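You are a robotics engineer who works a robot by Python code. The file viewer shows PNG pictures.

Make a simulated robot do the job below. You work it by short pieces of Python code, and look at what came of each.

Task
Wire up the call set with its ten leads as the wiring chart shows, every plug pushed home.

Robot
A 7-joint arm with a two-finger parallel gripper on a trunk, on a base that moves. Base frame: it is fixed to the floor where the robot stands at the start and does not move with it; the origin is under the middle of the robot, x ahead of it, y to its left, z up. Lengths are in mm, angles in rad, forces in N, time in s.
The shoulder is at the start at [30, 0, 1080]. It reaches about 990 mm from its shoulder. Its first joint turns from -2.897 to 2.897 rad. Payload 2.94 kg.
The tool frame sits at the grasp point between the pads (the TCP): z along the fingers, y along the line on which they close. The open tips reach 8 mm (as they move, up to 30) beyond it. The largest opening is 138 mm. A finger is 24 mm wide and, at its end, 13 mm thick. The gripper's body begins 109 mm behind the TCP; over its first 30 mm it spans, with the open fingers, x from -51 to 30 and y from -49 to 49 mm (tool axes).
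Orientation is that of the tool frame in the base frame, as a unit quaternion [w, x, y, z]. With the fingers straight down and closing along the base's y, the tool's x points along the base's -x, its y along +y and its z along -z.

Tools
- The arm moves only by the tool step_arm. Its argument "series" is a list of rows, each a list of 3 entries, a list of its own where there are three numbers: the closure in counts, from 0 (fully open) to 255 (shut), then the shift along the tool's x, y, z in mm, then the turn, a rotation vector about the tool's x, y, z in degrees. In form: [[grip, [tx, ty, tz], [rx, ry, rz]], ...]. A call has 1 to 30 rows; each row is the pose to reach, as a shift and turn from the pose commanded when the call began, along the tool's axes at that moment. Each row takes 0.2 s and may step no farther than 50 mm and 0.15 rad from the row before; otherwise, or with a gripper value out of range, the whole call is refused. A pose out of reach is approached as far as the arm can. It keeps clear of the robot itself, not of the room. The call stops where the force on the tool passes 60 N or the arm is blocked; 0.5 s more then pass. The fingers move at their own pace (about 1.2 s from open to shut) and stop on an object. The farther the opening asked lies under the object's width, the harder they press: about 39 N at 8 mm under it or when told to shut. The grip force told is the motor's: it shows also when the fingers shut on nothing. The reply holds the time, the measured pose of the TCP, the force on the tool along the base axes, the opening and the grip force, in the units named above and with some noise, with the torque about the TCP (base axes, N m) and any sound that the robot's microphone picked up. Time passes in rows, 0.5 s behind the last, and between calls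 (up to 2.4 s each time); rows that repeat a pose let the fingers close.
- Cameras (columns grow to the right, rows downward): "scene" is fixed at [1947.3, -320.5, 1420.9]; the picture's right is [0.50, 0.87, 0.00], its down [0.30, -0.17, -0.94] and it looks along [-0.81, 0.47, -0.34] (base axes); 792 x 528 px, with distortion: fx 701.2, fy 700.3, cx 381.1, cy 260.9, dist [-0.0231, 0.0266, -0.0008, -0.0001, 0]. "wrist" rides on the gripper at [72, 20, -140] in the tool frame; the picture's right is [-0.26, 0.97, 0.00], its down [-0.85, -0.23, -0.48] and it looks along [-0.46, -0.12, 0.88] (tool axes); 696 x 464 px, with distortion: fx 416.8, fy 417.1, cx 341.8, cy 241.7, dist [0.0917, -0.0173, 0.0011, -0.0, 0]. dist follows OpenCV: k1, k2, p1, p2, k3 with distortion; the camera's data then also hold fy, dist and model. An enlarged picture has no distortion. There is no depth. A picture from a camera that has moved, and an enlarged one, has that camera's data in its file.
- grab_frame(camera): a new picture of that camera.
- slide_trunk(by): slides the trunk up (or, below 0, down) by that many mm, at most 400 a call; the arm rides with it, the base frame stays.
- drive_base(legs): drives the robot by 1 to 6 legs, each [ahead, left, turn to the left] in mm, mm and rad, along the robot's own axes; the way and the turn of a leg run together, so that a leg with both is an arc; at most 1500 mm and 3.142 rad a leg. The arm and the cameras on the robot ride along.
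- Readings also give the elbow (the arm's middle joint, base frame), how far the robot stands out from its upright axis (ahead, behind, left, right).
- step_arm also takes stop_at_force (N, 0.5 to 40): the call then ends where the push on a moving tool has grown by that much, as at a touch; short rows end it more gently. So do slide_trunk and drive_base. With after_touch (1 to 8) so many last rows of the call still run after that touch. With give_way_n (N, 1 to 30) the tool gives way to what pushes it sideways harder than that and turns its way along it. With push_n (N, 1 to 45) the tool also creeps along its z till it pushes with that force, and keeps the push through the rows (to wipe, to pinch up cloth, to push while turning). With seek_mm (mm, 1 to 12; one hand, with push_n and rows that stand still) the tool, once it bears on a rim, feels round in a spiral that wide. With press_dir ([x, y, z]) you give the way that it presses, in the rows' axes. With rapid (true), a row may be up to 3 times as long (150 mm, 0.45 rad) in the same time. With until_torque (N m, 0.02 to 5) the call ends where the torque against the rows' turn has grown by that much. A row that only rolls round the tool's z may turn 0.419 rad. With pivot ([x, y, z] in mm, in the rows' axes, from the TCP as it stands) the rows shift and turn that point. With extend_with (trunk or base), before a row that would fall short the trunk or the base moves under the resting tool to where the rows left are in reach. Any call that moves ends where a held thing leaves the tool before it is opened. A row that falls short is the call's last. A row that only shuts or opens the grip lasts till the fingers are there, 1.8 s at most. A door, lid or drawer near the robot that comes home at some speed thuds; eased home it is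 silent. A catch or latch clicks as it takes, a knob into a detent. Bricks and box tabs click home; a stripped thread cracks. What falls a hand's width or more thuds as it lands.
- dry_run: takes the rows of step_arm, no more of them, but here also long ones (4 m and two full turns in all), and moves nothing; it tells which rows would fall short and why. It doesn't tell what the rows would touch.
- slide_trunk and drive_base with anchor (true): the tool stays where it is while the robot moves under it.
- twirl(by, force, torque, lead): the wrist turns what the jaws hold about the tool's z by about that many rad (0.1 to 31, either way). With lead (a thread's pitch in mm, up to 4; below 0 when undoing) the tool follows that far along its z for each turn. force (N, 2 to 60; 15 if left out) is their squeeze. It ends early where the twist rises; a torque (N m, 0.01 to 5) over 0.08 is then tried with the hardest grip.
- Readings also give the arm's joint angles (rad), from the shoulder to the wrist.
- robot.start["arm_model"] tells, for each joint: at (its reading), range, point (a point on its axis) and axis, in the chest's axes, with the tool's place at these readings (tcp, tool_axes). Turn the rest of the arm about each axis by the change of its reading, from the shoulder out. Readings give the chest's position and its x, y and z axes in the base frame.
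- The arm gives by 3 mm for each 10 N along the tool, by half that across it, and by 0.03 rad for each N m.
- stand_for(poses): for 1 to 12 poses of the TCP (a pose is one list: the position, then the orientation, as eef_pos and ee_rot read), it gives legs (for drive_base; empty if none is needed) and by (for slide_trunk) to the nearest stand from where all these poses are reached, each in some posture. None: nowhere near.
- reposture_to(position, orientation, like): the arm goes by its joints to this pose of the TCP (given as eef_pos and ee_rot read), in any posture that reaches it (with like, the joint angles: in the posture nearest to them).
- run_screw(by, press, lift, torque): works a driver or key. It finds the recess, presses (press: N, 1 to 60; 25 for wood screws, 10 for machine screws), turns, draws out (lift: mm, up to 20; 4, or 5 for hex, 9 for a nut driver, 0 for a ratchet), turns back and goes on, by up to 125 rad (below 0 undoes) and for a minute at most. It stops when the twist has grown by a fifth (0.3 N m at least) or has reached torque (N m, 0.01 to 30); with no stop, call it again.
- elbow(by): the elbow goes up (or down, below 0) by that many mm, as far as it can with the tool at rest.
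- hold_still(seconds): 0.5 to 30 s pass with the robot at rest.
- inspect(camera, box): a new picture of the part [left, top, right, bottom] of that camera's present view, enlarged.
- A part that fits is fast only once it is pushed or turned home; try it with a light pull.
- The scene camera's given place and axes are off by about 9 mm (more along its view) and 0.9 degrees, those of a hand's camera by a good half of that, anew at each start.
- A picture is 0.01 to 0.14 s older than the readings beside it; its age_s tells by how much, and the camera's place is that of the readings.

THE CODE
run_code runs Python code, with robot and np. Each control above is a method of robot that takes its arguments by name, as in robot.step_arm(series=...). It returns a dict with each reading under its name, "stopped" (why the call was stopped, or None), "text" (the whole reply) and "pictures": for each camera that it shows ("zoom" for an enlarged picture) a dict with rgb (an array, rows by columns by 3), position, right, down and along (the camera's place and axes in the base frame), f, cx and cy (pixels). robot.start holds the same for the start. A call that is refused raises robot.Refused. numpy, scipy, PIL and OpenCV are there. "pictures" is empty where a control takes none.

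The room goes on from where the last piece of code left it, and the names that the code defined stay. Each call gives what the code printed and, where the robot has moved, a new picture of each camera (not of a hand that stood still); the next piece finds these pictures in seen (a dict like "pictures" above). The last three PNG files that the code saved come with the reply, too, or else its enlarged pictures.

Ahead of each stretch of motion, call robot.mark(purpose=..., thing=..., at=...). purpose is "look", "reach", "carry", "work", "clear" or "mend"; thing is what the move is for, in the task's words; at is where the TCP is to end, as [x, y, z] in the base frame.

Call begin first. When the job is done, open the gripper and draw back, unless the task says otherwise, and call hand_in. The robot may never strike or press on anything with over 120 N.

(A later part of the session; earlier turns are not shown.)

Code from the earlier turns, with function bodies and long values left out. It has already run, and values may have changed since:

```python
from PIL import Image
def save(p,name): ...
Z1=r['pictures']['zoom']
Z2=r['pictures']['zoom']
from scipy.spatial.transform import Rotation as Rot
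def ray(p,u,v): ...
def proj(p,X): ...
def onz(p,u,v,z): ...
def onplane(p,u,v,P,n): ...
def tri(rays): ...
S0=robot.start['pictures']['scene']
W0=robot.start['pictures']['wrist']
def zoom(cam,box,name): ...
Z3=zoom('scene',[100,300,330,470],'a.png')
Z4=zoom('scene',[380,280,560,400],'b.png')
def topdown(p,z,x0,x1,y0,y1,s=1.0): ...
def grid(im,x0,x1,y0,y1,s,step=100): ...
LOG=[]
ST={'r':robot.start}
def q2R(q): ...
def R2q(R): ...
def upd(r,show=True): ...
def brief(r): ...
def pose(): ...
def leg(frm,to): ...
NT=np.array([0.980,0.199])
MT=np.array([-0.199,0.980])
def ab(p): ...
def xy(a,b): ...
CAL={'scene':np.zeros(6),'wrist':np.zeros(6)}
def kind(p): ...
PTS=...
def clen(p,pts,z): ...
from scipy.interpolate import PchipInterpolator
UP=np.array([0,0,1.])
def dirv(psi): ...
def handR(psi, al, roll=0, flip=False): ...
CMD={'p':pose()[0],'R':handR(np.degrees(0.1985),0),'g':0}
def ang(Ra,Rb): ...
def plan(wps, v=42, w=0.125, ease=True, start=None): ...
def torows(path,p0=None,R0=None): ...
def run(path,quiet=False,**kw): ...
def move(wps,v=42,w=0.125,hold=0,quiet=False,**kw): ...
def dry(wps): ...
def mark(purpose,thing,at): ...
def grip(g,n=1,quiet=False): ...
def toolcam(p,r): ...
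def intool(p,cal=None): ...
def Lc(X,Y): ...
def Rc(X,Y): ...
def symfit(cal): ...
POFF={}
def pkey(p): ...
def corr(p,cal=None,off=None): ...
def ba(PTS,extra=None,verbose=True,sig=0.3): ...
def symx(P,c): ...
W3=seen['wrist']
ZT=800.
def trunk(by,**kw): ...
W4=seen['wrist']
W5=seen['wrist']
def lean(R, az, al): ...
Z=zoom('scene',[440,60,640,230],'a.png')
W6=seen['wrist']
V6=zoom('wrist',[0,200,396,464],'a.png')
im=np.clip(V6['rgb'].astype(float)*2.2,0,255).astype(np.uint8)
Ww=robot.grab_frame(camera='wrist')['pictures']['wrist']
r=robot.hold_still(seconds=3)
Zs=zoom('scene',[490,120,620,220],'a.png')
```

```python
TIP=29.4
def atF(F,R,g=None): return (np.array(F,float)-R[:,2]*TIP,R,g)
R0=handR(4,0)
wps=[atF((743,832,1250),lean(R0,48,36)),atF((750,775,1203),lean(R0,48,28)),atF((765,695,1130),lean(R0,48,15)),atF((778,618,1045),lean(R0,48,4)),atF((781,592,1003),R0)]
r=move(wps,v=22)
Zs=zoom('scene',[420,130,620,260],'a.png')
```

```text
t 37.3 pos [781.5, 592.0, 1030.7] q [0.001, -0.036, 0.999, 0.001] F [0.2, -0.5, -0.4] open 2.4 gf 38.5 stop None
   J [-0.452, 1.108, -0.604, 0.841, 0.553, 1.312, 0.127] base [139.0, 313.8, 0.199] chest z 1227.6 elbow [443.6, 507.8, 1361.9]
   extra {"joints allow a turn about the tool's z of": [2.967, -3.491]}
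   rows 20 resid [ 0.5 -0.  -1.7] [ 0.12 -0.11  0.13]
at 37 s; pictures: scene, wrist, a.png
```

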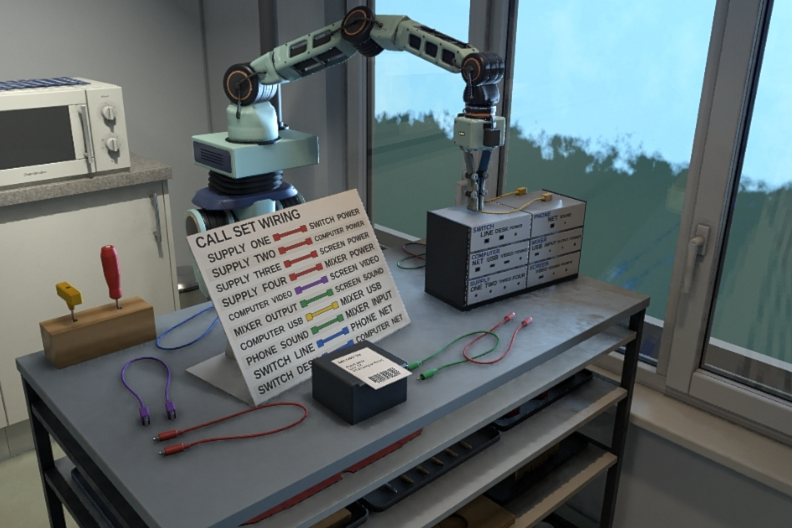

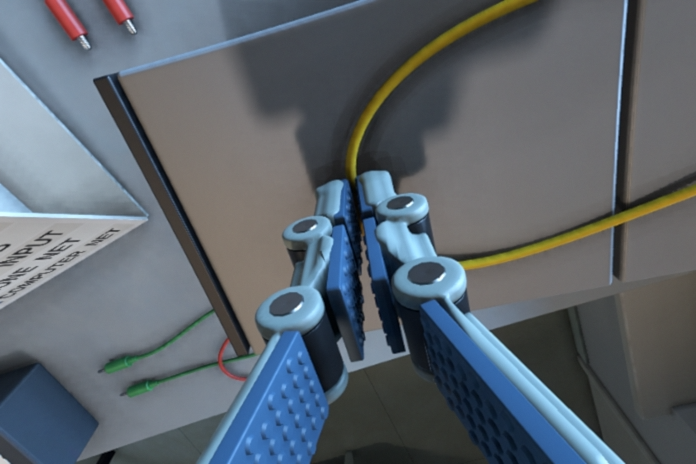

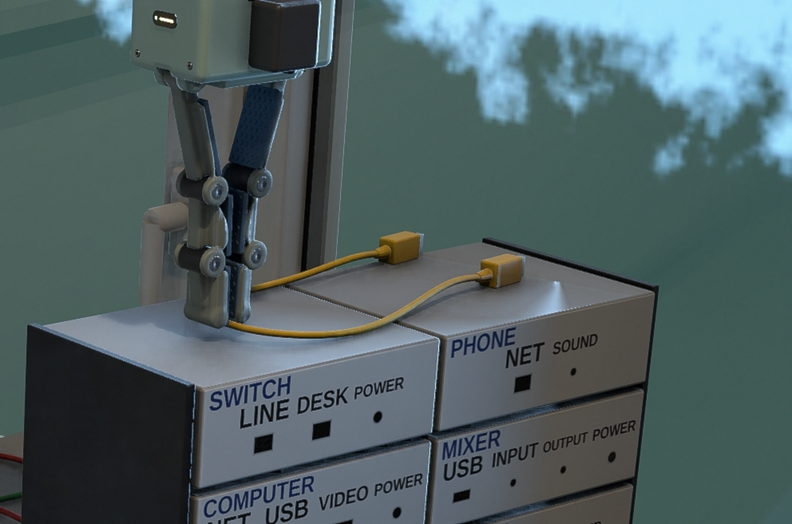

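```python
W7=seen['wrist'];Zs7=Zs
for uv in [(400,247),(502,269)]: print('plug',onz(corr(Zs),*uv,1003))
print('rear edge',onz(corr(Zs),282,288,994),onz(corr(Zs),483,243,994))
V7=zoom('wrist',[40,0,340,200],'a.png');V8=zoom('wrist',[0,190,330,410],'b.png')
```

```text
plug [ 717.8   782.01 1003.  ]
plug [ 785.7   801.63 1003.  ]
rear edge [733.08 680.07 994.  ] [707.51 859.07 994.  ]
at 37 s; pictures: a.png, b.png
```

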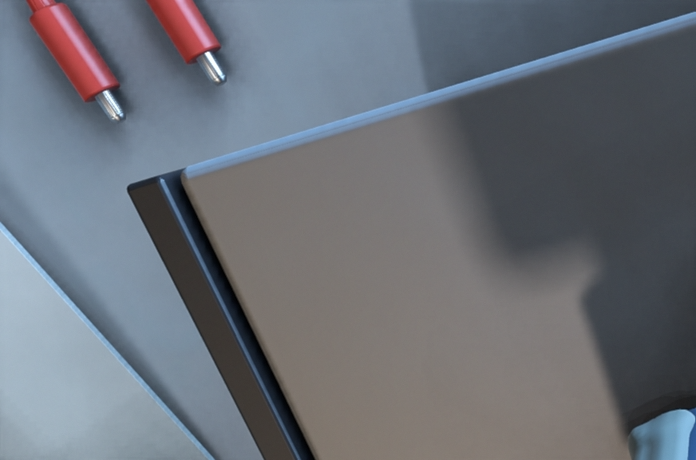

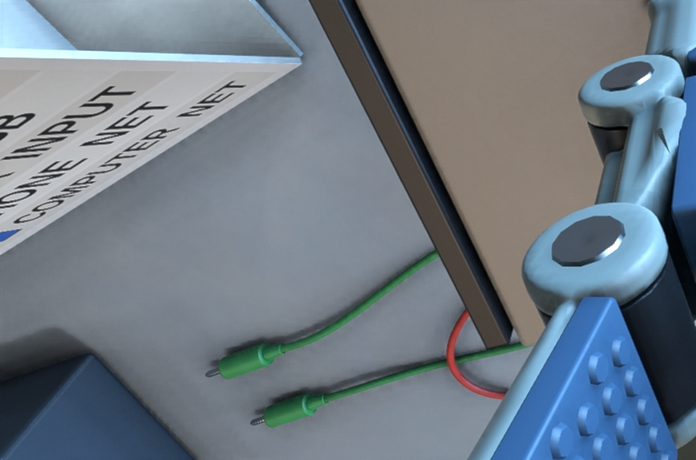

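```python
Zs=zoom('scene',[470,165,580,225],'a.png')
print([onz(corr(W7),u,v,997) for u,v in [(380,100),(440,42),(530,2),(470,263),(615,220),(690,190)]])
print('edge',[onz(corr(W7),u,v,993) for u,v in [(120,73),(370,2),(500,312),(690,270)]])
```

```text
[array([742.71, 606.45, 997.  ]), array([728.5 , 628.74, 997.  ]), array([723.17, 657.28, 997.  ]), array([817.92, 635.16, 997.  ]), array([808.03, 692.52, 997.  ]), array([800.06, 717.8 , 997.  ])]
edge [array([718.21, 517.8 , 993.  ]), array([712.7 , 607.68, 993.  ]), array([850.53, 648.5 , 993.  ]), array([841.24, 727.57, 993.  ])]
at 37 s; pictures: a.png
```

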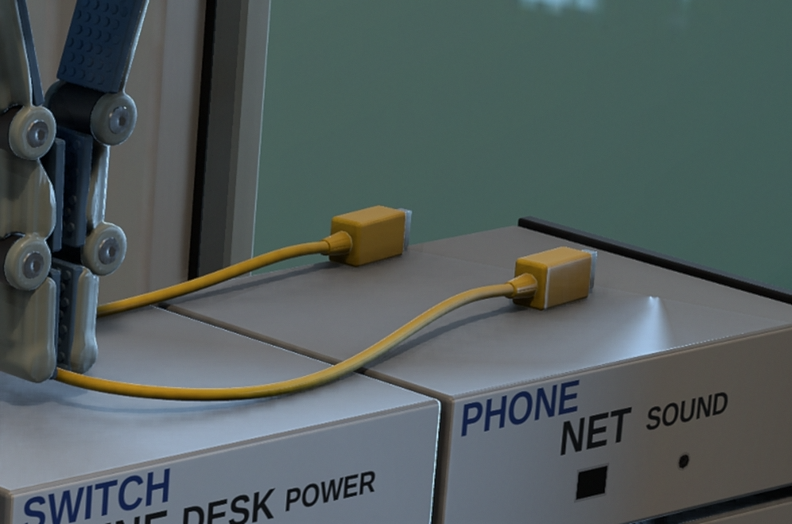

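```python
def crop(p,box,s=3,name=None,gain=1.0):
    im=Image.fromarray(np.clip(p['rgb']*float(gain),0,255).astype(np.uint8)).crop(box);im=im.resize((im.width*s,im.height*s),Image.BICUBIC)
    if name: im.save(name)
    return im
crop(Zs,(140,180,560,330),3,'a.png',1.8)
```

```text
at 37 s; pictures: a.png
```

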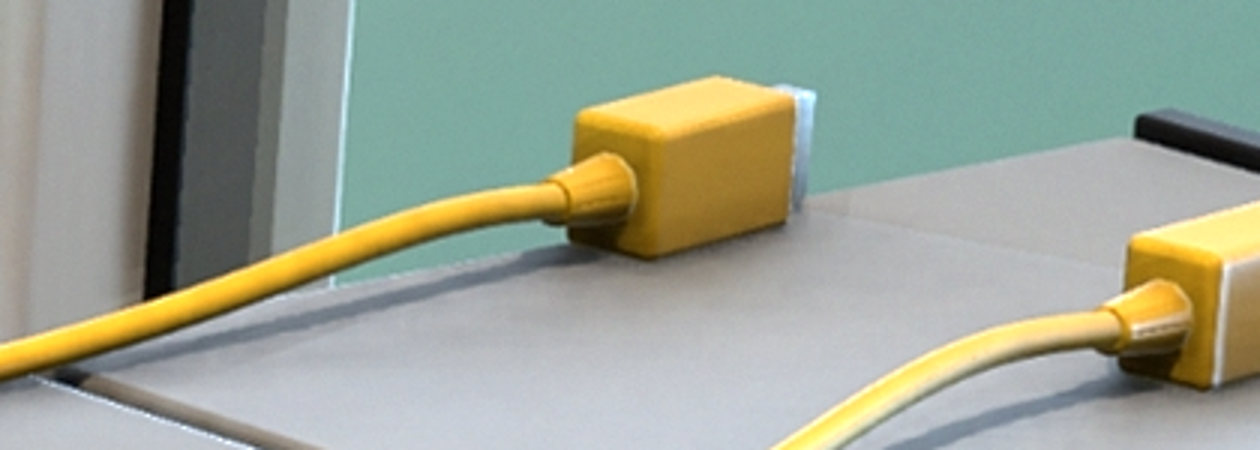

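```python
mark('mend','yellow lead',[783,585,1029])
r=move([atF((812,592,1060),R0),atF((835,588,1090),lean(R0,20,8)),atF((805,586,1040),R0),atF((783,585,1000),R0)],v=22)
Zs=zoom('scene',[460,165,590,235],'a.png')
```

```text
t 40.2 pos [781.6, 584.5, 1028.5] q [0.0, -0.035, 0.999, 0.001] F [0.6, -0.1, 0.4] open 2.4 gf 38.7 stop None
   J [-0.433, 1.1, -0.569, 0.853, 0.52, 1.302, 0.127] base [139.0, 313.8, 0.199] chest z 1227.6 elbow [444.0, 500.4, 1366.8]
   extra {"joints allow a turn about the tool's z of": [2.967, -3.316]}
   rows 12 resid [-1.4 -0.5 -0.9] [0.11 0.   0.01]
at 40 s; pictures: scene, wrist, a.png
```

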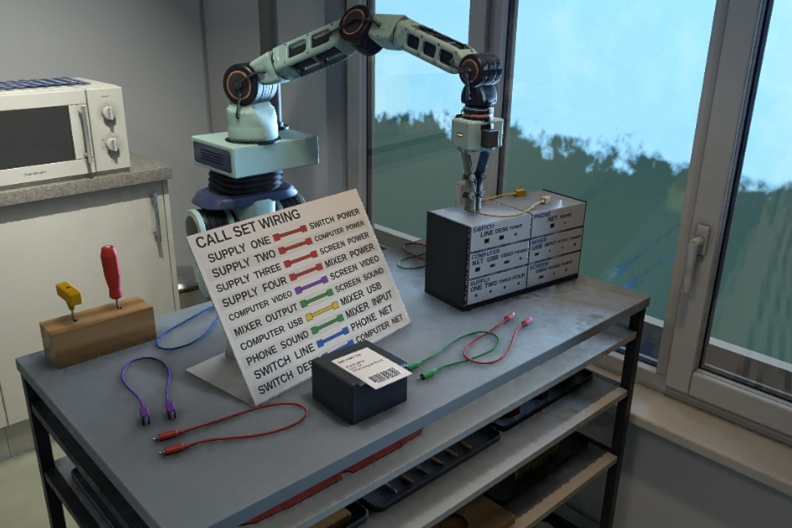

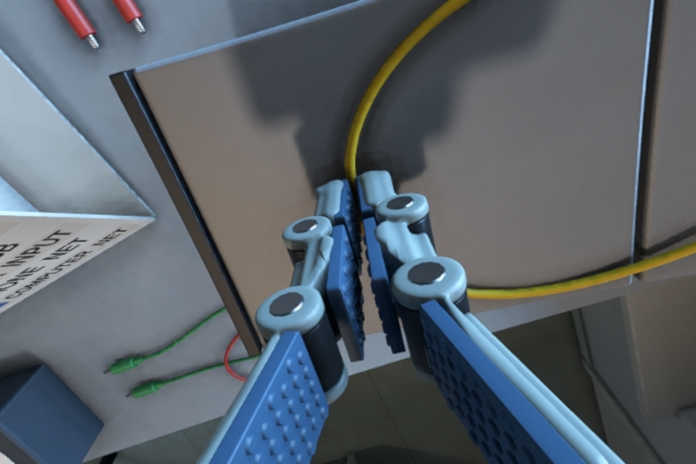

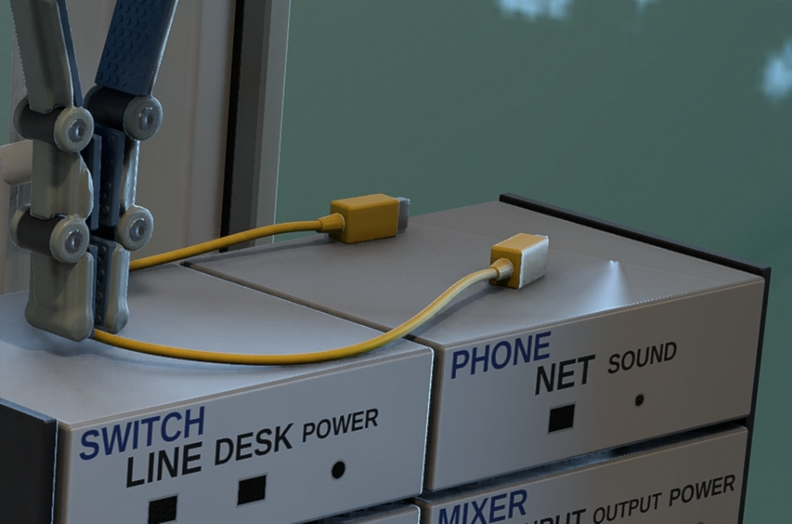

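```python
W8=seen['wrist']
pts=np.array([onz(corr(W5),u,v,ZT+2) for u,v in [(241,62),(245,45),(258,36),(275,38),(292,52),(322,150)]]);print(pts)
ap=pts[2]
mark('clear','yellow lead',CMD['p']+[0,0,60])
p=CMD['p'].copy()
run([(p,CMD['R'],228)],quiet=True)
mark('reach','red lead',ap+UP*29)
Rg=handR(105,0)
r=move([(p+[-8,0,55],None,222),([610,480,1085],handR(50,0),218),(ap+[0,0,110],Rg,218)],v=40)
```

```text
[[491.41 348.57 802.  ]
 [479.19 357.57 802.  ]
 [475.38 371.78 802.  ]
 [480.77 386.23 802.  ]
 [495.5  397.59 802.  ]
 [590.51 398.43 802.  ]]
t 45.1 pos [476.1, 373.2, 911.7] q [0.001, 0.795, -0.607, 0.001] F [0.4, 1.4, 0.0] open 18.5 gf 0.1 stop None
   J [-0.082, 0.539, -0.115, 2.412, 0.29, 0.201, -1.937] base [138.9, 313.8, 0.199] chest z 1229.2 elbow [371.0, 377.2, 1520.5]
   extra {"joints allow a turn about the tool's z of": [5.934, -2.443]}
   rows 18 resid [ 0.72  1.42 -0.3 ] [-0.16 -0.02  0.27]
at 45 s; pictures: scene, wrist
```

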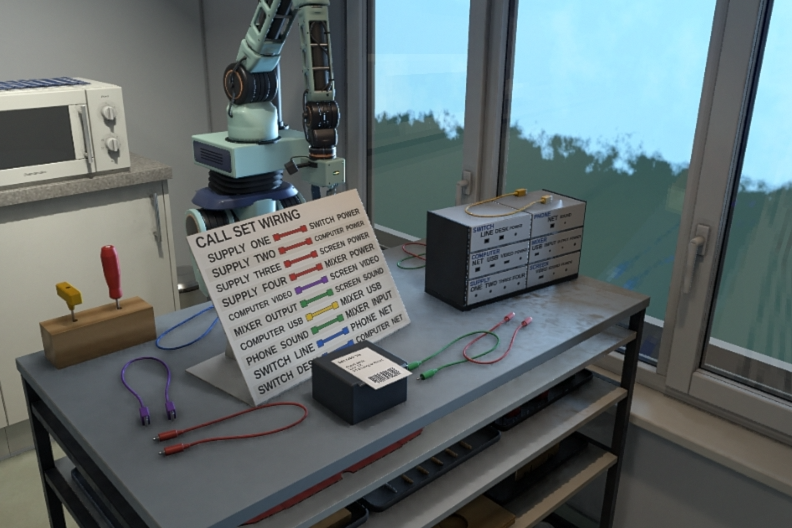

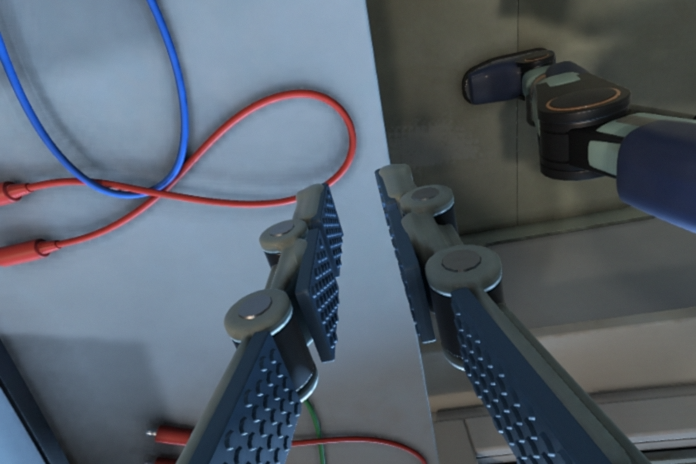

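```python
W9=seen['wrist']
for z in (802,810): print(np.array([onz(corr(W9),u,v,z) for u,v in [(330,102),(346,118),(353,140),(349,162),(335,178)]]))
def pinch(P,R,zt=ZT,pre=22):
    a=np.array([P[0],P[1],zt+28.3])
    move([(a+[0,0,pre],R),(a+[0,0,3],R)],v=30,quiet=True)
    path=plan([(a,)],v=3);path+=[(a,R,CMD['g'])]
    run(path,quiet=True)
    r=run([(a,R,255)]);return r
ap=onz(corr(W9),353,140,803)
r=pinch(ap,handR(103,0))
if r['opening']>1.2:
    mark('carry','red lead',[590,440,1115])
    r=move([(CMD['p']+[8,3,70],),([600,445,1115],handR(90,0))],v=26)
```

```text
[[487.35 348.21 802.  ]
 [478.68 356.43 802.  ]
 [474.63 368.33 802.  ]
 [476.7  380.93 802.  ]
 [484.8  390.58 802.  ]]
[[487.14 346.87 810.  ]
 [478.77 354.81 810.  ]
 [474.85 366.31 810.  ]
 [476.85 378.48 810.  ]
 [484.67 387.8  810.  ]]
t 48.0 pos [476.6, 369.9, 829.3] q [-0.003, 0.784, -0.621, 0.004] F [3.4, 0.9, 6.0] open 0.0 gf 31.1 stop None
   J [0.045, 0.81, 0.01, 2.353, 0.291, -0.031, -1.932] base [139.0, 313.8, 0.199] chest z 1229.2 elbow [447.2, 362.5, 1448.6]
   extra {'mean force': [2.17, 1.95, 8.12], "joints allow a turn about the tool's z of": [6.283, -2.967]}
   rows 1 resid [1.94 1.82 1.  ] [-0.02 -0.57  0.24]
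at 48 s; pictures: scene, wrist
```

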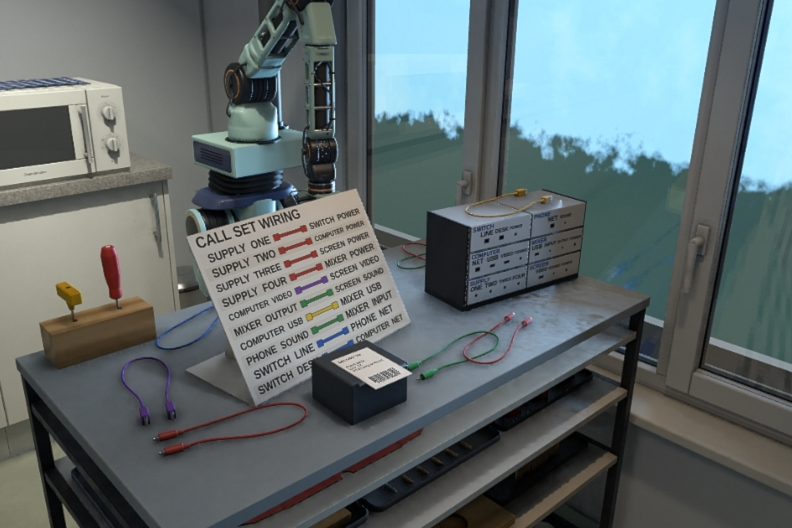

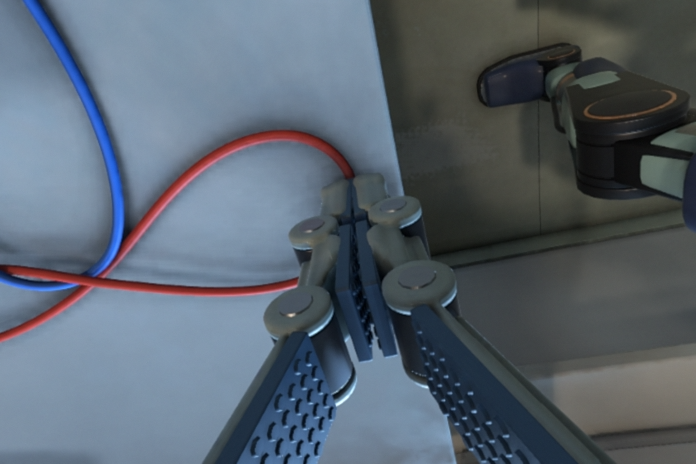

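```python
V=zoom('wrist',[280,120,430,220],'a.png')
for l in LOG[-4:]: print(l['t'],l['eef_pos'],l['wrist_force'],l.get('mean force'),l['opening'],l['torque'])
```

```text
45.1 [476.1, 373.2, 911.7] [0.4, 1.4, 0.0] None 18.5 [0.02, -0.01, 0.03]
46.4 [472.8, 370.4, 832.8] [-0.5, 1.8, 4.2] None 18.5 [0.1, -0.03, 0.01]
47.2 [475.8, 371.5, 830.6] [1.9, 2.5, 9.7] None 18.5 [0.23, -0.09, 0.0]
48.0 [476.6, 369.9, 829.3] [3.4, 0.9, 6.0] [2.17, 1.95, 8.12] 0.0 [0.06, -0.09, -0.02]
at 48 s; pictures: a.png
```

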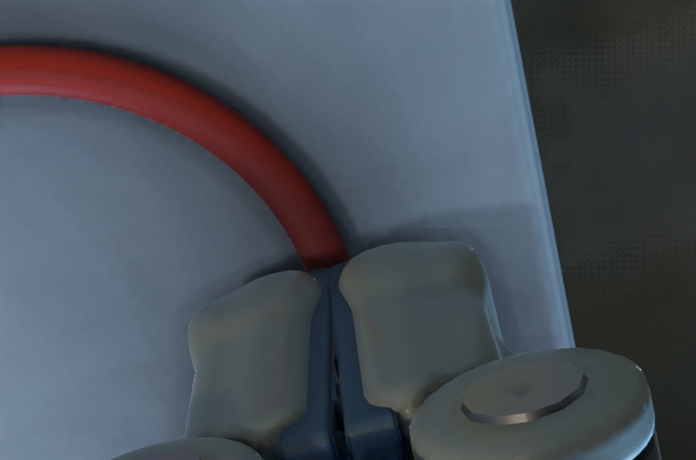

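```python
def fz(r): return (r.get('mean force') or r['wrist_force'])[2]
def pinch(P,R,zt=ZT,pre=18,g=None):
    a=np.array([P[0],P[1],zt+28.4]);g=g or CMD['g']
    path=plan([(a+[0,0,pre],R,g),(a+[0,0,5],R,g)],v=28)
    path+=[(a+[0,0,2],R,g),(a,R,g),(a,R,g)]
    r=run(path,quiet=True);print('down',r['eef_pos'],r['wrist_force'])
    if r['eef_pos'][2]>zt+30.3 and fz(r)>7: print('something under the tips');return r
    return run([(a,R,255)])
mark('mend','red lead',[477,370,828])
p=CMD['p'].copy()
move([(p+[1,1,10],None,200)],hold=1,quiet=True)
r=pinch([477.5,370],handR(102,0),pre=10,g=200)
if 1.2<r['opening']<6:
    mark('carry','red lead',[590,440,1115])
    r=move([(CMD['p']+[8,3,70],),([600,445,1115],handR(90,0))],v=26)
```

```text
down [477.5, 370.9, 828.6] [0.0, -0.1, 5.9]
t 51.0 pos [477.1, 370.4, 829.5] q [0.001, 0.777, -0.63, 0.001] F [0.0, 0.7, 4.0] open 2.7 gf 39.1 stop None
   J [0.035, 0.815, 0.003, 2.339, 0.297, -0.014, -1.911] base [139.0, 313.9, 0.199] chest z 1229.2 elbow [446.6, 365.4, 1452.2]
   extra {'mean force': [-0.81, -0.5, 5.25], "joints allow a turn about the tool's z of": [6.283, -2.967]}
   rows 1 resid [-0.4  0.4  1.1] [-0.16 -0.02 -0.07]
t 54.4 pos [599.4, 444.7, 1112.7] q [0.0, 0.708, -0.706, -0.001] F [0.3, 0.0, -0.1] open 2.3 gf 38.9 stop None
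   J [-0.422, 0.342, -0.405, 1.866, 0.166, 0.965, -1.431] base [138.9, 313.8, 0.199] chest z 1227.3 elbow [295.2, 396.1, 1556.7]
   extra {"joints allow a turn about the tool's z of": [5.236, -1.745]}
   rows 15 resid [-0.6 -0.3 -2.3] [0.08 0.08 0.16]
at 55 s; pictures: scene, wrist
```

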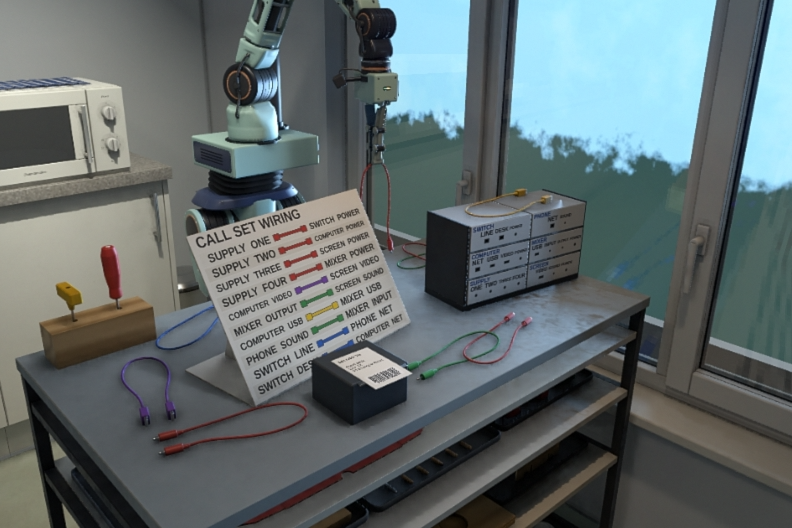

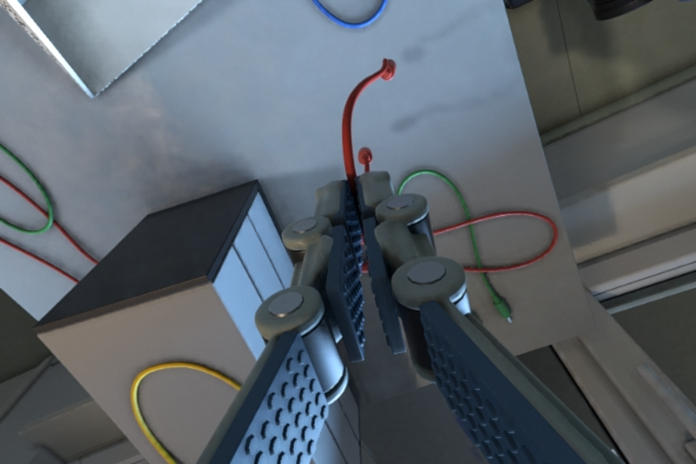

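```python
W10=seen['wrist']
PTS['footB'].append((W3,492,437))
PTS['chartFR']+=[(V8,301,60),(W10,92,97)]
PTS['setRT']+=[(V7,128,187),(W10,213,281)]
PTS['setRB']+=[(W10,257,180)]
PTS['setFT']=[(Z2,249,173),(V8,486,346),(W10,36,326)]
PTS['gA']+=[(V8,252,422)]
PTS['parcel']=[(V8,90,355),(Z4,124,357)]
del PTS['parcel']
def ex2(P,c): return symx(P,c)+[(P['footB'][2]-802)/1.0,(P['footA'][2]-802)/1.0,(P['gA'][2]-806)/1.0,(P['setFT'][2]-P['setRT'][2])/0.5,(P['setLT'][2]-P['setRT'][2])/0.5]
cal,off,P=ba(PTS,extra=ex2)
CAL.update(cal);POFF.update(off)
o,d1=ray(corr(V8),301,60);_,d2=ray(corr(V8),0,57);n=np.cross(d1,d2)
CTR=onplane(corr(Z1),524,20,o,n);CBR=P['chartFR'];CBL=onz(corr(Z1),291,513,801);CTL=onz(corr(Z1),139,129,CTR[2])
for nme,X in dict(CTR=CTR,CBR=CBR,CBL=CBL,CTL=CTL,sRT=P['setRT'],sFT=P['setFT'],sLT=P['setLT']).items(): print(nme,X,ab(X))
print('parcel',[ab(onz(corr(S0),*uv,800)) for uv in [(313,398),(355,425),(407,402)]], ab(onz(corr(V8),90,355,865)))
print('greenA',[ab(onz(corr(V8),*uv,805)) for uv in [(207,375),(252,422),(340,320),(435,255)]])
```

```text
{'scene': array([-6.96,  2.88, -4.93,  0.17,  0.38, -0.35]), 'wrist': array([-6.29,  0.64, 16.25, -0.14,  0.08, -0.14])} 
sd [3.7  4.48 3.53 0.18 0.14 0.15 0.26 0.52 0.8  0.09 0.09 0.04] cost 106.89269005908204
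[[-1.91 -0.88 -0.13  0.01 -0.   -0.01]
 [ 0.68  0.25 -0.34 -0.03  0.05 -0.01]
 [ 0.19  0.9  -0.22 -0.07  0.01 -0.21]
 [ 0.21 -0.24 -0.22  0.04 -0.17  0.07]
 [-0.3  -0.7   0.48  0.27 -0.06  0.03]
 [ 0.17 -0.81 -0.91 -0.11 -0.03  0.01]]
footA [810.9  -68.27 801.38] [[-0.2, -0.1], [0.2, 0.0]]
setRB [720.5  509.53 805.4 ] [[-0.2, -0.2], [0.1, 0.5], [0.1, 0.1]]
setRT [717.23 510.14 997.66] [[0.2, -0.7], [0.6, 0.2], [0.1, -0.3], [-1.0, -2.3]]
setLT [693.14 869.46 997.72] [[0.2, -0.2], [-0.1, -0.1]]
chartFR [843.58 391.47 803.66] [[0.1, 0.1], [0.4, -0.4], [-0.2, -0.1], [-0.1, 0.6], [0.3, -0.0]]
rc1 [697.79 387.41 808.59] [[0.0, 1.2], [0.1, -1.1]]
rc2 [708.69 425.14 806.41] [[-0.1, 0.6], [-0.0, -0.0], [0.1, -0.2]]
gA [1048.52  274.78  806.  ] [[0.3, -0.1], [-0.7, -0.0], [0.1, -0.1]]
seam [708.11 691.1  994.67] [[-0.5, 0.3], [0.2, 0.1]]
x1 [499.57 620.28 806.1 ] [[0.4, -0.1], [-0.1, -0.1]]
footB [663.77 326.24 801.49] [[-0.2, -0.3], [-0.0, 0.1], [0.1, 0.0]]
rib [699.85 251.94 806.05] [[0.0, 0.0], [-0.0, -0.0]]
bA1 [544.61  96.77 808.84] [[0.0, -0.3], [-0.0, 0.1]]
bA2 [578.77 118.25 805.4 ] [[-0.0, -0.3], [0.0, 0.1]]
yx [480.81 416.64 804.06] [[0.0, 0.0], [-0.0, -0.0]]
setFT [852.41 516.95 995.2 ] [[-1.6, 0.9], [-0.2, 0.1], [0.1, 0.7]]
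CTR [ 703.32  340.7  1064.03] [234.05 193.92]
CBR [843.58 391.47 803.66] [381.62 215.77]
CBL [982.21  -2.32 801.  ] [ 439.11 -197.73]
CTL [ 852.57  -53.5  1064.03] [ 301.87 -222.09]
sRT [717.23 510.14 997.66] [281.4  357.21]
sFT [852.41 516.95 995.2 ] [415.23 336.98]
sLT [693.14 869.46 997.72] [329.3  714.13]
parcel [array([ 482.3 , -108.99]), array([ 590.78, -107.47]), array([595.02,   1.59])] [451.79  84.7 ]
greenA [array([520.61,  58.89]), array([560.05,  59.35]), array([514.95, 147.87]), array([496.93, 215.77])]
at 55 s; pictures: none, as the robot has not moved
```

```python
Zh=zoom('scene',[300,0,470,170],'a.png')
def boxpts(x,y,z,s=12):
    g=[np.linspace(a,b,max(2,int((b-a)/s)+1)) for a,b in (x,y,z)]
    G=np.stack(np.meshgrid(*g,indexing='ij'),-1).reshape(-1,3)
    m=np.zeros(len(G),bool)
    for i,(a,b) in enumerate((x,y,z)): m|=np.isclose(G[:,i],a)|np.isclose(G[:,i],b)
    return G[m]
def handpts(op):
    h=op/2;out={}
    out['tips']=np.vstack([boxpts((-12,12),(h,h+13),(-2,29.4),6),boxpts((-12,12),(-h-13,-h),(-2,29.4),6)])
    out['fingers']=np.vstack([boxpts((-14,14),(h,h+23),(-58,2),9),boxpts((-14,14),(-h-23,-h),(-58,2),9),boxpts((-14,14),(-max(42,h+23),max(42,h+23)),(-109,-58))])
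    out['body']=np.vstack([boxpts((-30,30),(-49,49),(-175,-109)),boxpts((-51,-30),(-22,22),(-155,-109))])
    out['cam']=boxpts((50,98),(-5,45),(-172,-120))
    out['neck']=boxpts((-36,36),(-36,36),(-250,-175),15)
    return out
def mkbox(c,axes,half): return (np.array(c,float),np.array(axes,float),np.array(half,float))
def sdf(bx,X):
    q=np.abs((X-bx[0])@bx[1].T)-bx[2]
    return np.linalg.norm(np.maximum(q,0),axis=-1)+np.minimum(q.max(-1),0)
N3=np.append(NT,0);M3=np.append(MT,0)
def abz(a,b,z): return np.append(xy(a,b),z)
sb=P['setLT']-P['setRT'];sb[2]=0;SL=np.linalg.norm(sb);sb/=SL;sa=np.array([sb[1],-sb[0],0])
cu=(CBR-CBL);cu[2]=0;cw=np.linalg.norm(cu);cu/=cw;cv=CTR-CBR;cv-=cu*(cv@cu);ch=np.linalg.norm(cv);cv/=ch
OBS={'set':mkbox([*(P['setRT']+sb*SL/2+sa*67.5)[:2],899],[sa,sb,UP],[68,SL/2,99]),
 'chart':mkbox((CBR+CBL)/2+cv*ch/2,[cu,cv,np.cross(cu,cv)],[cw/2+3,ch/2+3,4]),
 'parcel':mkbox(abz(536,-48,838),[N3,M3,UP],[58,66,38]),
 'table':mkbox(abz(316,146,400),[N3,M3,UP],[318,598,400]),
 'wall':mkbox(abz(500,1270,1000),[N3,M3,UP],[3000,500,1500]),
 'tools':mkbox([645,-180,920],[[1,0,0],[0,1,0],UP],[38,95,120])}
def shoulder():
    x,y,h=ST['r']['robot x, y, heading'];return np.array([x+30*np.cos(h),y+30*np.sin(h),ST['r']['chest position'][2]])
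def clear(p,R,op=20,sh=None,skip=()):
    sh=shoulder() if sh is None else sh;res=[]
    for n,H in handpts(op).items():
        X=p+H@R.T
        for o,bx in OBS.items():
            if (n,o) not in skip: res.append((sdf(bx,X).min(),n,o))
    w=p-R[:,2]*272;D=np.linalg.norm(w-sh);u=(w-sh)/D;up=UP-u*u[2];up/=np.linalg.norm(up)
    e=(w+sh)/2+up*np.sqrt(max(356.5**2-D*D/4,0))*0.8
    X=np.vstack([np.linspace(w,e,12),np.linspace(e,sh,10)])
    for o,bx in OBS.items(): res.append((sdf(bx,X).min()-55,'arm',o))
    return sorted(res),D
def check(path,op=None,skip=(('tips','table'),),sh=None,top=4):
    best={};Dm=0
    for i,(p,R,g) in enumerate(path):
        res,D=clear(p,R,op if op is not None else max(0,138-0.545*g),sh,skip);Dm=max(Dm,D)
        for d,n,o in res:
            if d<best.get((n,o),(1e9,))[0]: best[(n,o)]=(d,i)
    print(len(path),'rows, reach',round(Dm),[(k,round(v[0]),v[1]) for k,v in sorted(best.items(),key=lambda kv:kv[1])[:top]])
print([onz(corr(W10),*uv,850) for uv in [(388,68),(365,156)]],ST['r']['eef_pos'])
```

```text
[array([563.19, 430.24, 850.  ]), array([599.55, 499.41, 850.  ])] [599.4, 444.7, 1112.7]
at 58 s; pictures: a.png
```

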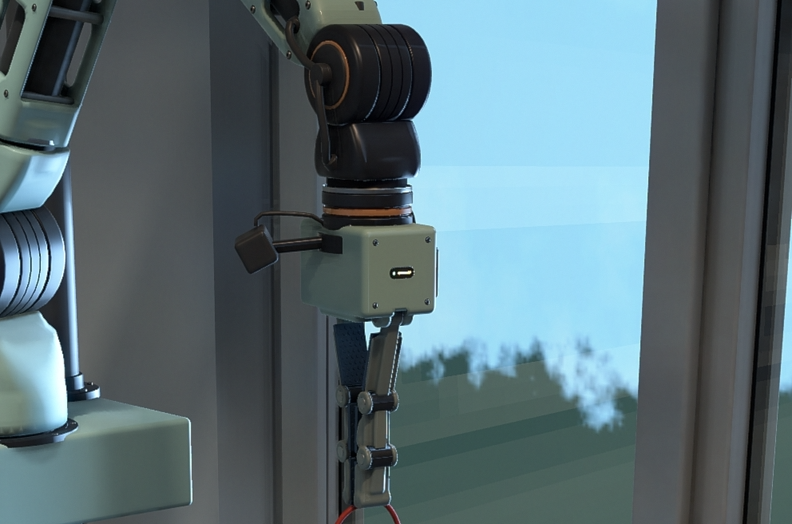

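```python
TA=[2.0]
def plan(wps,v=42,w=0.125,ease=True,start=None,ta0=None):
    p0,R0,g0=start or (CMD['p'],CMD['R'],CMD['g'])
    Ps=[np.array(p0,float)];Rs=[R0];Gs=[g0]
    for wp in wps:
        Ps.append(np.array(wp[0],float) if wp[0] is not None else Ps[-1]);Rs.append(wp[1] if len(wp)>1 and wp[1] is not None else Rs[-1]);Gs.append(wp[2] if len(wp)>2 and wp[2] is not None else Gs[-1])
    ds=[max(np.linalg.norm(Ps[i+1]-Ps[i])/v,ang(Rs[i],Rs[i+1])/w,0.05) for i in range(len(Ps)-1)]
    s=np.concatenate([[0],np.cumsum(ds)])
    Q=[Rot.from_matrix(R).as_quat() for R in Rs]
    for i in range(1,len(Q)):
        if Q[i]@Q[i-1]<0: Q[i]=-Q[i]
    fP=PchipInterpolator(s,np.array(Ps));fQ=PchipInterpolator(s,np.array(Q))
    u=np.linspace(0,s[-1],600);PP=fP(u);RR=Rot.from_quat(fQ(u))
    dl=np.maximum(np.linalg.norm(np.diff(PP,axis=0),axis=1)/v,(RR[:-1].inv()*RR[1:]).magnitude()/w)+1e-9
    L=np.concatenate([[0],np.cumsum(dl)]);T=L[-1]
    ta=min(ta0 or 2.0,np.sqrt(T*2) if not ta0 else T) if ease else 0
    n=max(1,int(np.ceil(T+ta)));t=np.arange(1,n+1,dtype=float)
    if ease and n>1:
        ta=min(ta,n/2);vm=T/(n-ta)
        l=np.where(t<ta,vm*t*t/2/ta,np.where(t>n-ta,T-vm*(n-t)**2/2/ta,vm*(t-ta/2)))
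    else: l=T*t/n
    uu=np.interp(l,L,u)
    return [(fP(x),Rot.from_quat(fQ(x)).as_matrix(),int(round(np.interp(x,s,Gs)))) for x in uu]
def handpts(op):
    h=op/2;out={}
    out['tips']=np.vstack([boxpts((-12,12),(h,h+13),(-2,29.4),6),boxpts((-12,12),(-h-13,-h),(-2,29.4),6)])
    out['fingers']=np.vstack([boxpts((-14,14),(h,h+23),(-58,2),9),boxpts((-14,14),(-h-23,-h),(-58,2),9),boxpts((-14,14),(-max(42,h+23),max(42,h+23)),(-109,-75))])
    out['body']=np.vstack([boxpts((-30,30),(-49,49),(-177,-109)),boxpts((-51,-30),(-22,22),(-160,-109))])
    out['cam']=boxpts((58,100),(0,44),(-176,-130))
    out['neck']=boxpts((-36,36),(-36,36),(-250,-175),15)
    return out
AZ=11.5
def H(a,b,h): return abz(a,b,ZT+h)
wps=[atF(H(300,278,390),lean(handR(50,0),AZ,14)),atF(H(435,170,365),lean(handR(AZ,0),AZ,26)),atF(H(440,45,292),lean(handR(AZ,0),AZ,26))]
path=plan(wps,v=28,ta0=5);check(path)
lay=[atF(H(442,70,245),lean(handR(AZ,0),AZ,26)),atF(H(448,150,200),lean(handR(AZ,0),AZ,25)),atF(H(452,220,130),lean(handR(AZ,0),AZ,22)),atF(H(455,265,60),lean(handR(AZ,0),AZ,20))]
check(plan(lay,start=path[-1]))
mark('carry','red lead',lay[-1][0])
r=run(path)
```

```text
24 rows, reach 661 [(('tips', 'chart'), 118, 3), (('fingers', 'chart'), 125, 1), (('cam', 'chart'), 126, 23), (('tips', 'set'), 146, 0)]
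10 rows, reach 658 [(('body', 'set'), 25, 9), (('fingers', 'set'), 32, 9), (('cam', 'set'), 39, 9), (('cam', 'chart'), 46, 6)]
t 63.5 pos [920.9, 233.0, 1117.0] q [0.223, -0.1, 0.969, 0.023] F [-0.7, 0.6, -0.1] open 2.1 gf 38.9 stop None
   J [0.148, 0.942, -0.489, 0.956, 0.693, 0.955, -0.686] base [139.0, 313.8, 0.199] chest z 1230.4 elbow [474.2, 318.7, 1416.6]
   extra {"joints allow a turn about the tool's z of": [3.84, -2.793]}
   rows 24 resid [-1.26 -0.17 -1.42] [-0.02  0.08  0.28]
at 64 s; pictures: scene, wrist
```

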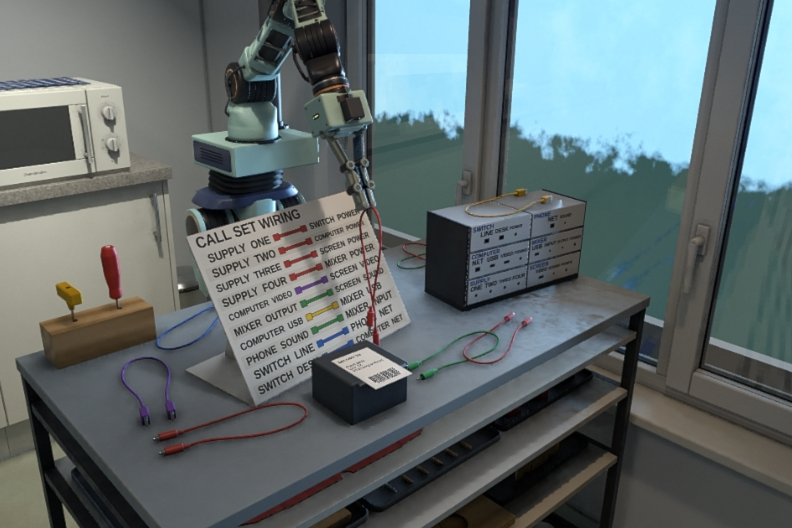

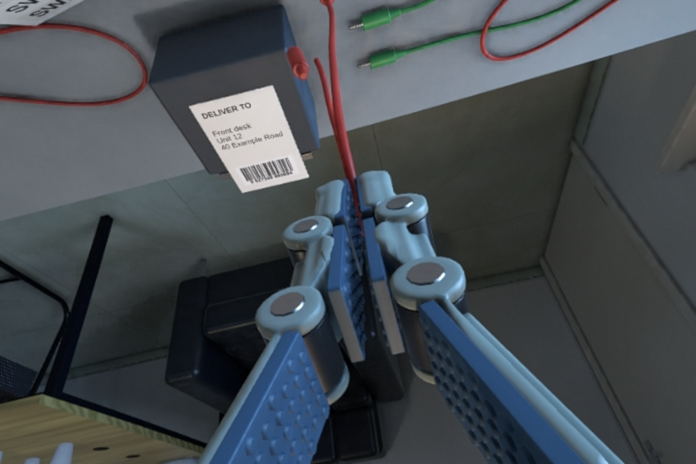

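```python
W11=seen['wrist']
for uv in [(105,217),(203,262),(66,300),(0,262),(545,265),(590,120),(460,292)]: print(uv,onz(corr(W11),*uv,0).round(),ab(onz(corr(W11),*uv,0)).round())
for uv in [(42,395),(0,402),(200,440)]: print(uv,ab(onz(corr(W11),*uv,740)).round())
Zs=zoom('scene',[300,270,440,380],'a.png')
Ww=robot.grab_frame(camera='wrist')['pictures']['wrist'];save(Ww,'b.png')
```

```text
(105, 217) [2103. -642.    0.] [ 1410. -1047.]
(203, 262) [2489. -375.    0.] [1841. -862.]
(66, 300) [ 2679. -1096.     0.] [ 1885. -1607.]
(0, 262) [ 2318. -1163.     0.] [ 1517. -1601.]
(545, 265) [2898. 1467.    0.] [2609.  861.]
(590, 120) [1863. 1254.    0.] [1552.  858.]
(460, 292) [3114. 1019.    0.] [2732.  379.]
(42, 395) [1304. -969.]
(0, 402) [ 1287. -1074.]
(200, 440) [2064. -919.]
at 68 s; pictures: a.png, b.png
```

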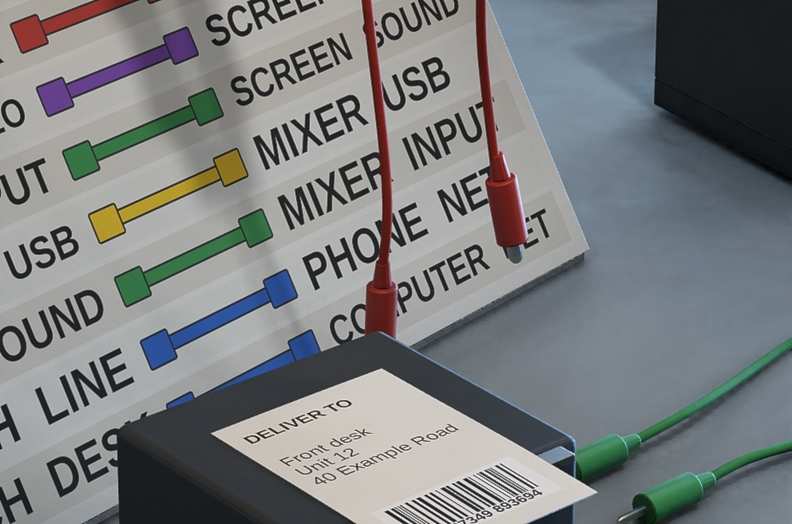

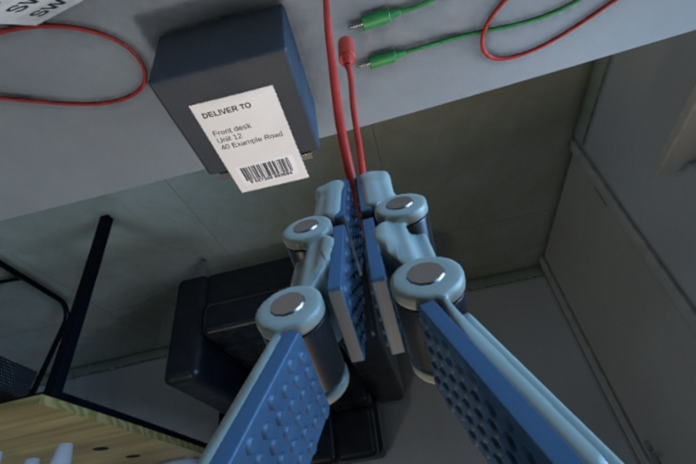

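```python
X,e=tri([ray(corr(Ww),347,50),ray(corr(Zs),505,212)]);print(X,ab(X),e)
for z in (840,850,860): print(ab(onz(corr(Zs),381,305,z)))
print('parcel',[ab(onz(corr(Ww),*uv,800)) for uv in [(158,38),(282,4)]],ab(onz(corr(Ww),350,28,806)),ab(onz(corr(Ww),359,66,806)),ab(onz(corr(Ww),590,60,800)),ab(onz(corr(Ww),0,220,800)))
```

```text
[978.69 259.01 903.79] [487.66  59.07] [5.973387767040804, 5.973387767040945]
[418.3   65.14]
[433.87  51.77]
[449.44  38.39]
parcel [array([ 483.86, -111.55]), array([486.21,   6.82])] [520.58  61.11] [559.86  61.93] [636.75 302.49] [ 640.99 -425.74]
at 68 s; pictures: none, as the robot has not moved
```

```python
lay=[atF(H(442,58,245),lean(handR(AZ,0),AZ,26)),atF(H(448,135,195),lean(handR(AZ,0),AZ,24)),atF(H(452,210,125),lean(handR(AZ,0),AZ,21)),atF(H(455,262,40),lean(handR(AZ,0),AZ,19))]
path=plan(lay,v=24);check(path)
r=run(path)
```

```text
17 rows, reach 660 [(('body', 'set'), 28, 16), (('fingers', 'set'), 35, 16), (('cam', 'chart'), 42, 12), (('cam', 'set'), 42, 16)]
t 72.3 pos [896.4, 450.7, 866.7] q [0.166, -0.098, 0.981, 0.017] F [0.3, 0.7, 0.6] open 2.1 gf 38.9 stop None
   J [-0.182, 1.302, -0.457, 0.965, 0.689, 0.66, -0.377] base [138.9, 313.8, 0.199] chest z 1228.3 elbow [503.2, 438.0, 1292.8]
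   extra {"joints allow a turn about the tool's z of": [3.491, -3.316]}
   rows 17 resid [-0.52  1.23 -1.1 ] [ 0.09 -0.2  -0.08]
at 72 s; pictures: scene, wrist
```

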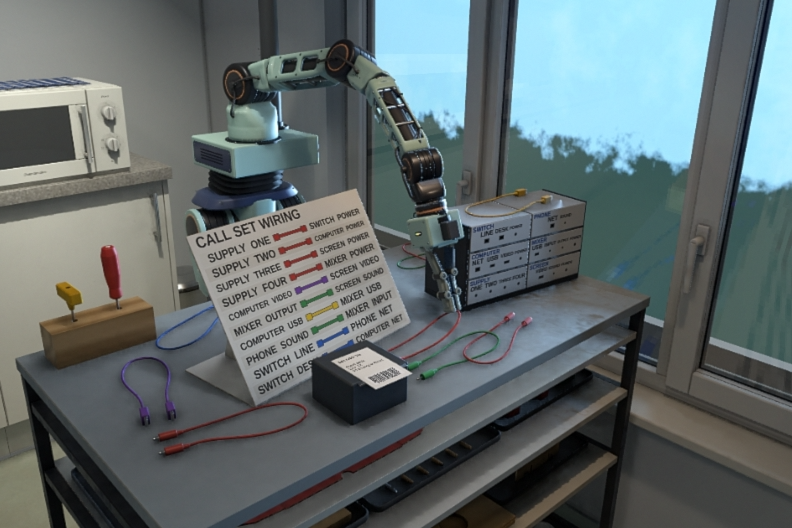

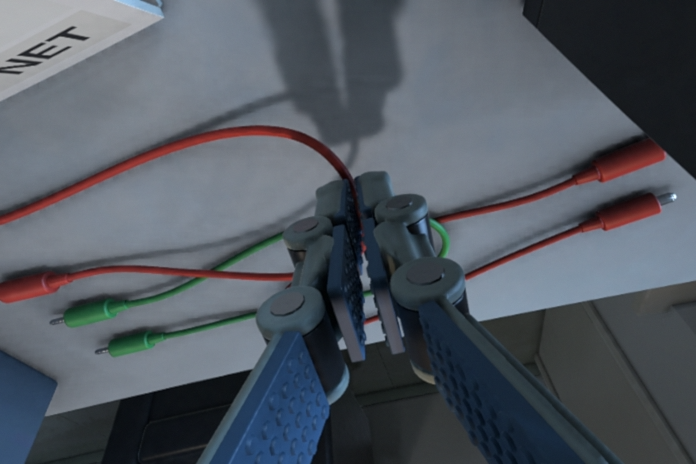

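```python
W12=seen['wrist']
X,e=tri([ray(corr(Z3),103,24),ray(corr(W0),171,397)]);print('hole',X,e)
print('top',onplane(corr(S0),108,245,X,[0.96,-0.2,0]))
print('block',[onz(corr(W0),*uv,800) for uv in [(226,367),(216,398)]],onz(corr(Z3),216,120,800),onz(corr(S0),50,372,800))
pts=np.array([onz(corr(W4),u,v,ZT+2) for u,v in [(26,340),(16,365),(20,388),(35,403),(58,409),(85,402)]]);print(pts)
print(np.array([onz(corr(Z3),u,v,ZT+2) for u,v in [(240,103),(222,120),(218,135),(228,147),(255,151)]]))
print('plugs',onz(corr(W4),113,247,808),onz(corr(W4),162,273,808))
print('blueB',np.array([onz(corr(W10),u,v,ZT+2) for u,v in [(315,2),(335,19),(358,26),(376,18),(386,2)]]))
```

```text
hole [ 627.89 -139.42  869.74] [0.8187699758422912, 0.8187699758424392]
top [ 626.93 -144.03  997.7 ]
block [array([654.74, -81.79, 800.  ]), array([ 717.74, -125.87,  800.  ])] [654.43 -82.06 800.  ] [ 696.29 -279.69  800.  ]
[[626.72 -43.49 802.  ]
 [650.71 -68.9  802.  ]
 [677.65 -82.58 802.  ]
 [699.6  -81.22 802.  ]
 [713.47 -65.62 802.  ]
 [712.23 -36.45 802.  ]]
[[641.17 -63.3  802.  ]
 [660.48 -79.52 802.  ]
 [680.64 -86.88 802.  ]
 [700.38 -85.47 802.  ]
 [714.03 -72.24 802.  ]]
plugs [556.88  80.5  808.  ] [589.18 105.77 808.  ]
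blueB [[612.07 367.99 802.  ]
 [598.29 384.89 802.  ]
 [579.43 395.55 802.  ]
 [562.24 393.76 802.  ]
 [551.11 384.28 802.  ]]
at 72 s; pictures: none, as the robot has not moved
```

```python
OBS['tools']=mkbox([627,-142,900],np.eye(3),[16,16,100])
OBS['tools2']=mkbox([648,-215,880],np.eye(3),[35,45,85])
OBS['block']=mkbox([648,-186,835],[N3,M3,UP],[28,103,35])
for i,b in enumerate((-150,125)):
    a0=439-(b+198)*0.139
    OBS['rib%d'%i]=mkbox(H(a0-110,b,45),[N3,M3,UP],[65,6,45])
p=CMD['p'].copy()
ap=np.array([701.5,-77.5,ZT])
Rg=handR(218,0)
wps=[(p-CMD['R'][:,2]*70,None,215),atF(H(330,250,300),lean(handR(-20,0),AZ,8),205),atF(H(180,20,325),handR(-85,0),200),atF(ap+[-12,12,210],handR(-137,0),200),atF(ap+[0,0,70],Rg,200)]
path=plan(wps,start=(p,CMD['R'],225));check(path,top=6);check(plan([atF(ap,Rg)],start=path[-1]))
mark('clear','red lead',wps[0][0])
run([(p,CMD['R'],225)],quiet=True)
mark('reach','blue lead',ap+UP*29)
r=run(path)
```

```text
30 rows, reach 667 [(('tips', 'block'), 26, 29), (('body', 'tools'), 27, 29), (('cam', 'chart'), 27, 29), (('body', 'set'), 28, 0), (('fingers', 'set'), 35, 1), (('fingers', 'block'), 36, 29)]
4 rows, reach 677 [(('fingers', 'block'), 24, 1), (('body', 'tools'), 25, 0), (('tips', 'block'), 26, 0), (('cam', 'chart'), 27, 0)]
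t 79.5 pos [699.9, -77.3, 897.6] q [-0.002, 0.946, 0.326, 0.001] F [0.7, 0.3, 0.2] open 29.6 gf 0.1 stop None
   J [0.469, 1.405, -0.976, 0.908, 1.051, 1.23, 1.442] base [139.0, 313.8, 0.199] chest z 1231.2 elbow [505.5, 197.9, 1272.2]
   extra {"joints allow a turn about the tool's z of": [1.571, -4.887]}
   rows 30 resid [-1.6  0.2 -1.8] [ 0.25 -0.03  0.03]
at 79 s; pictures: scene, wrist
```

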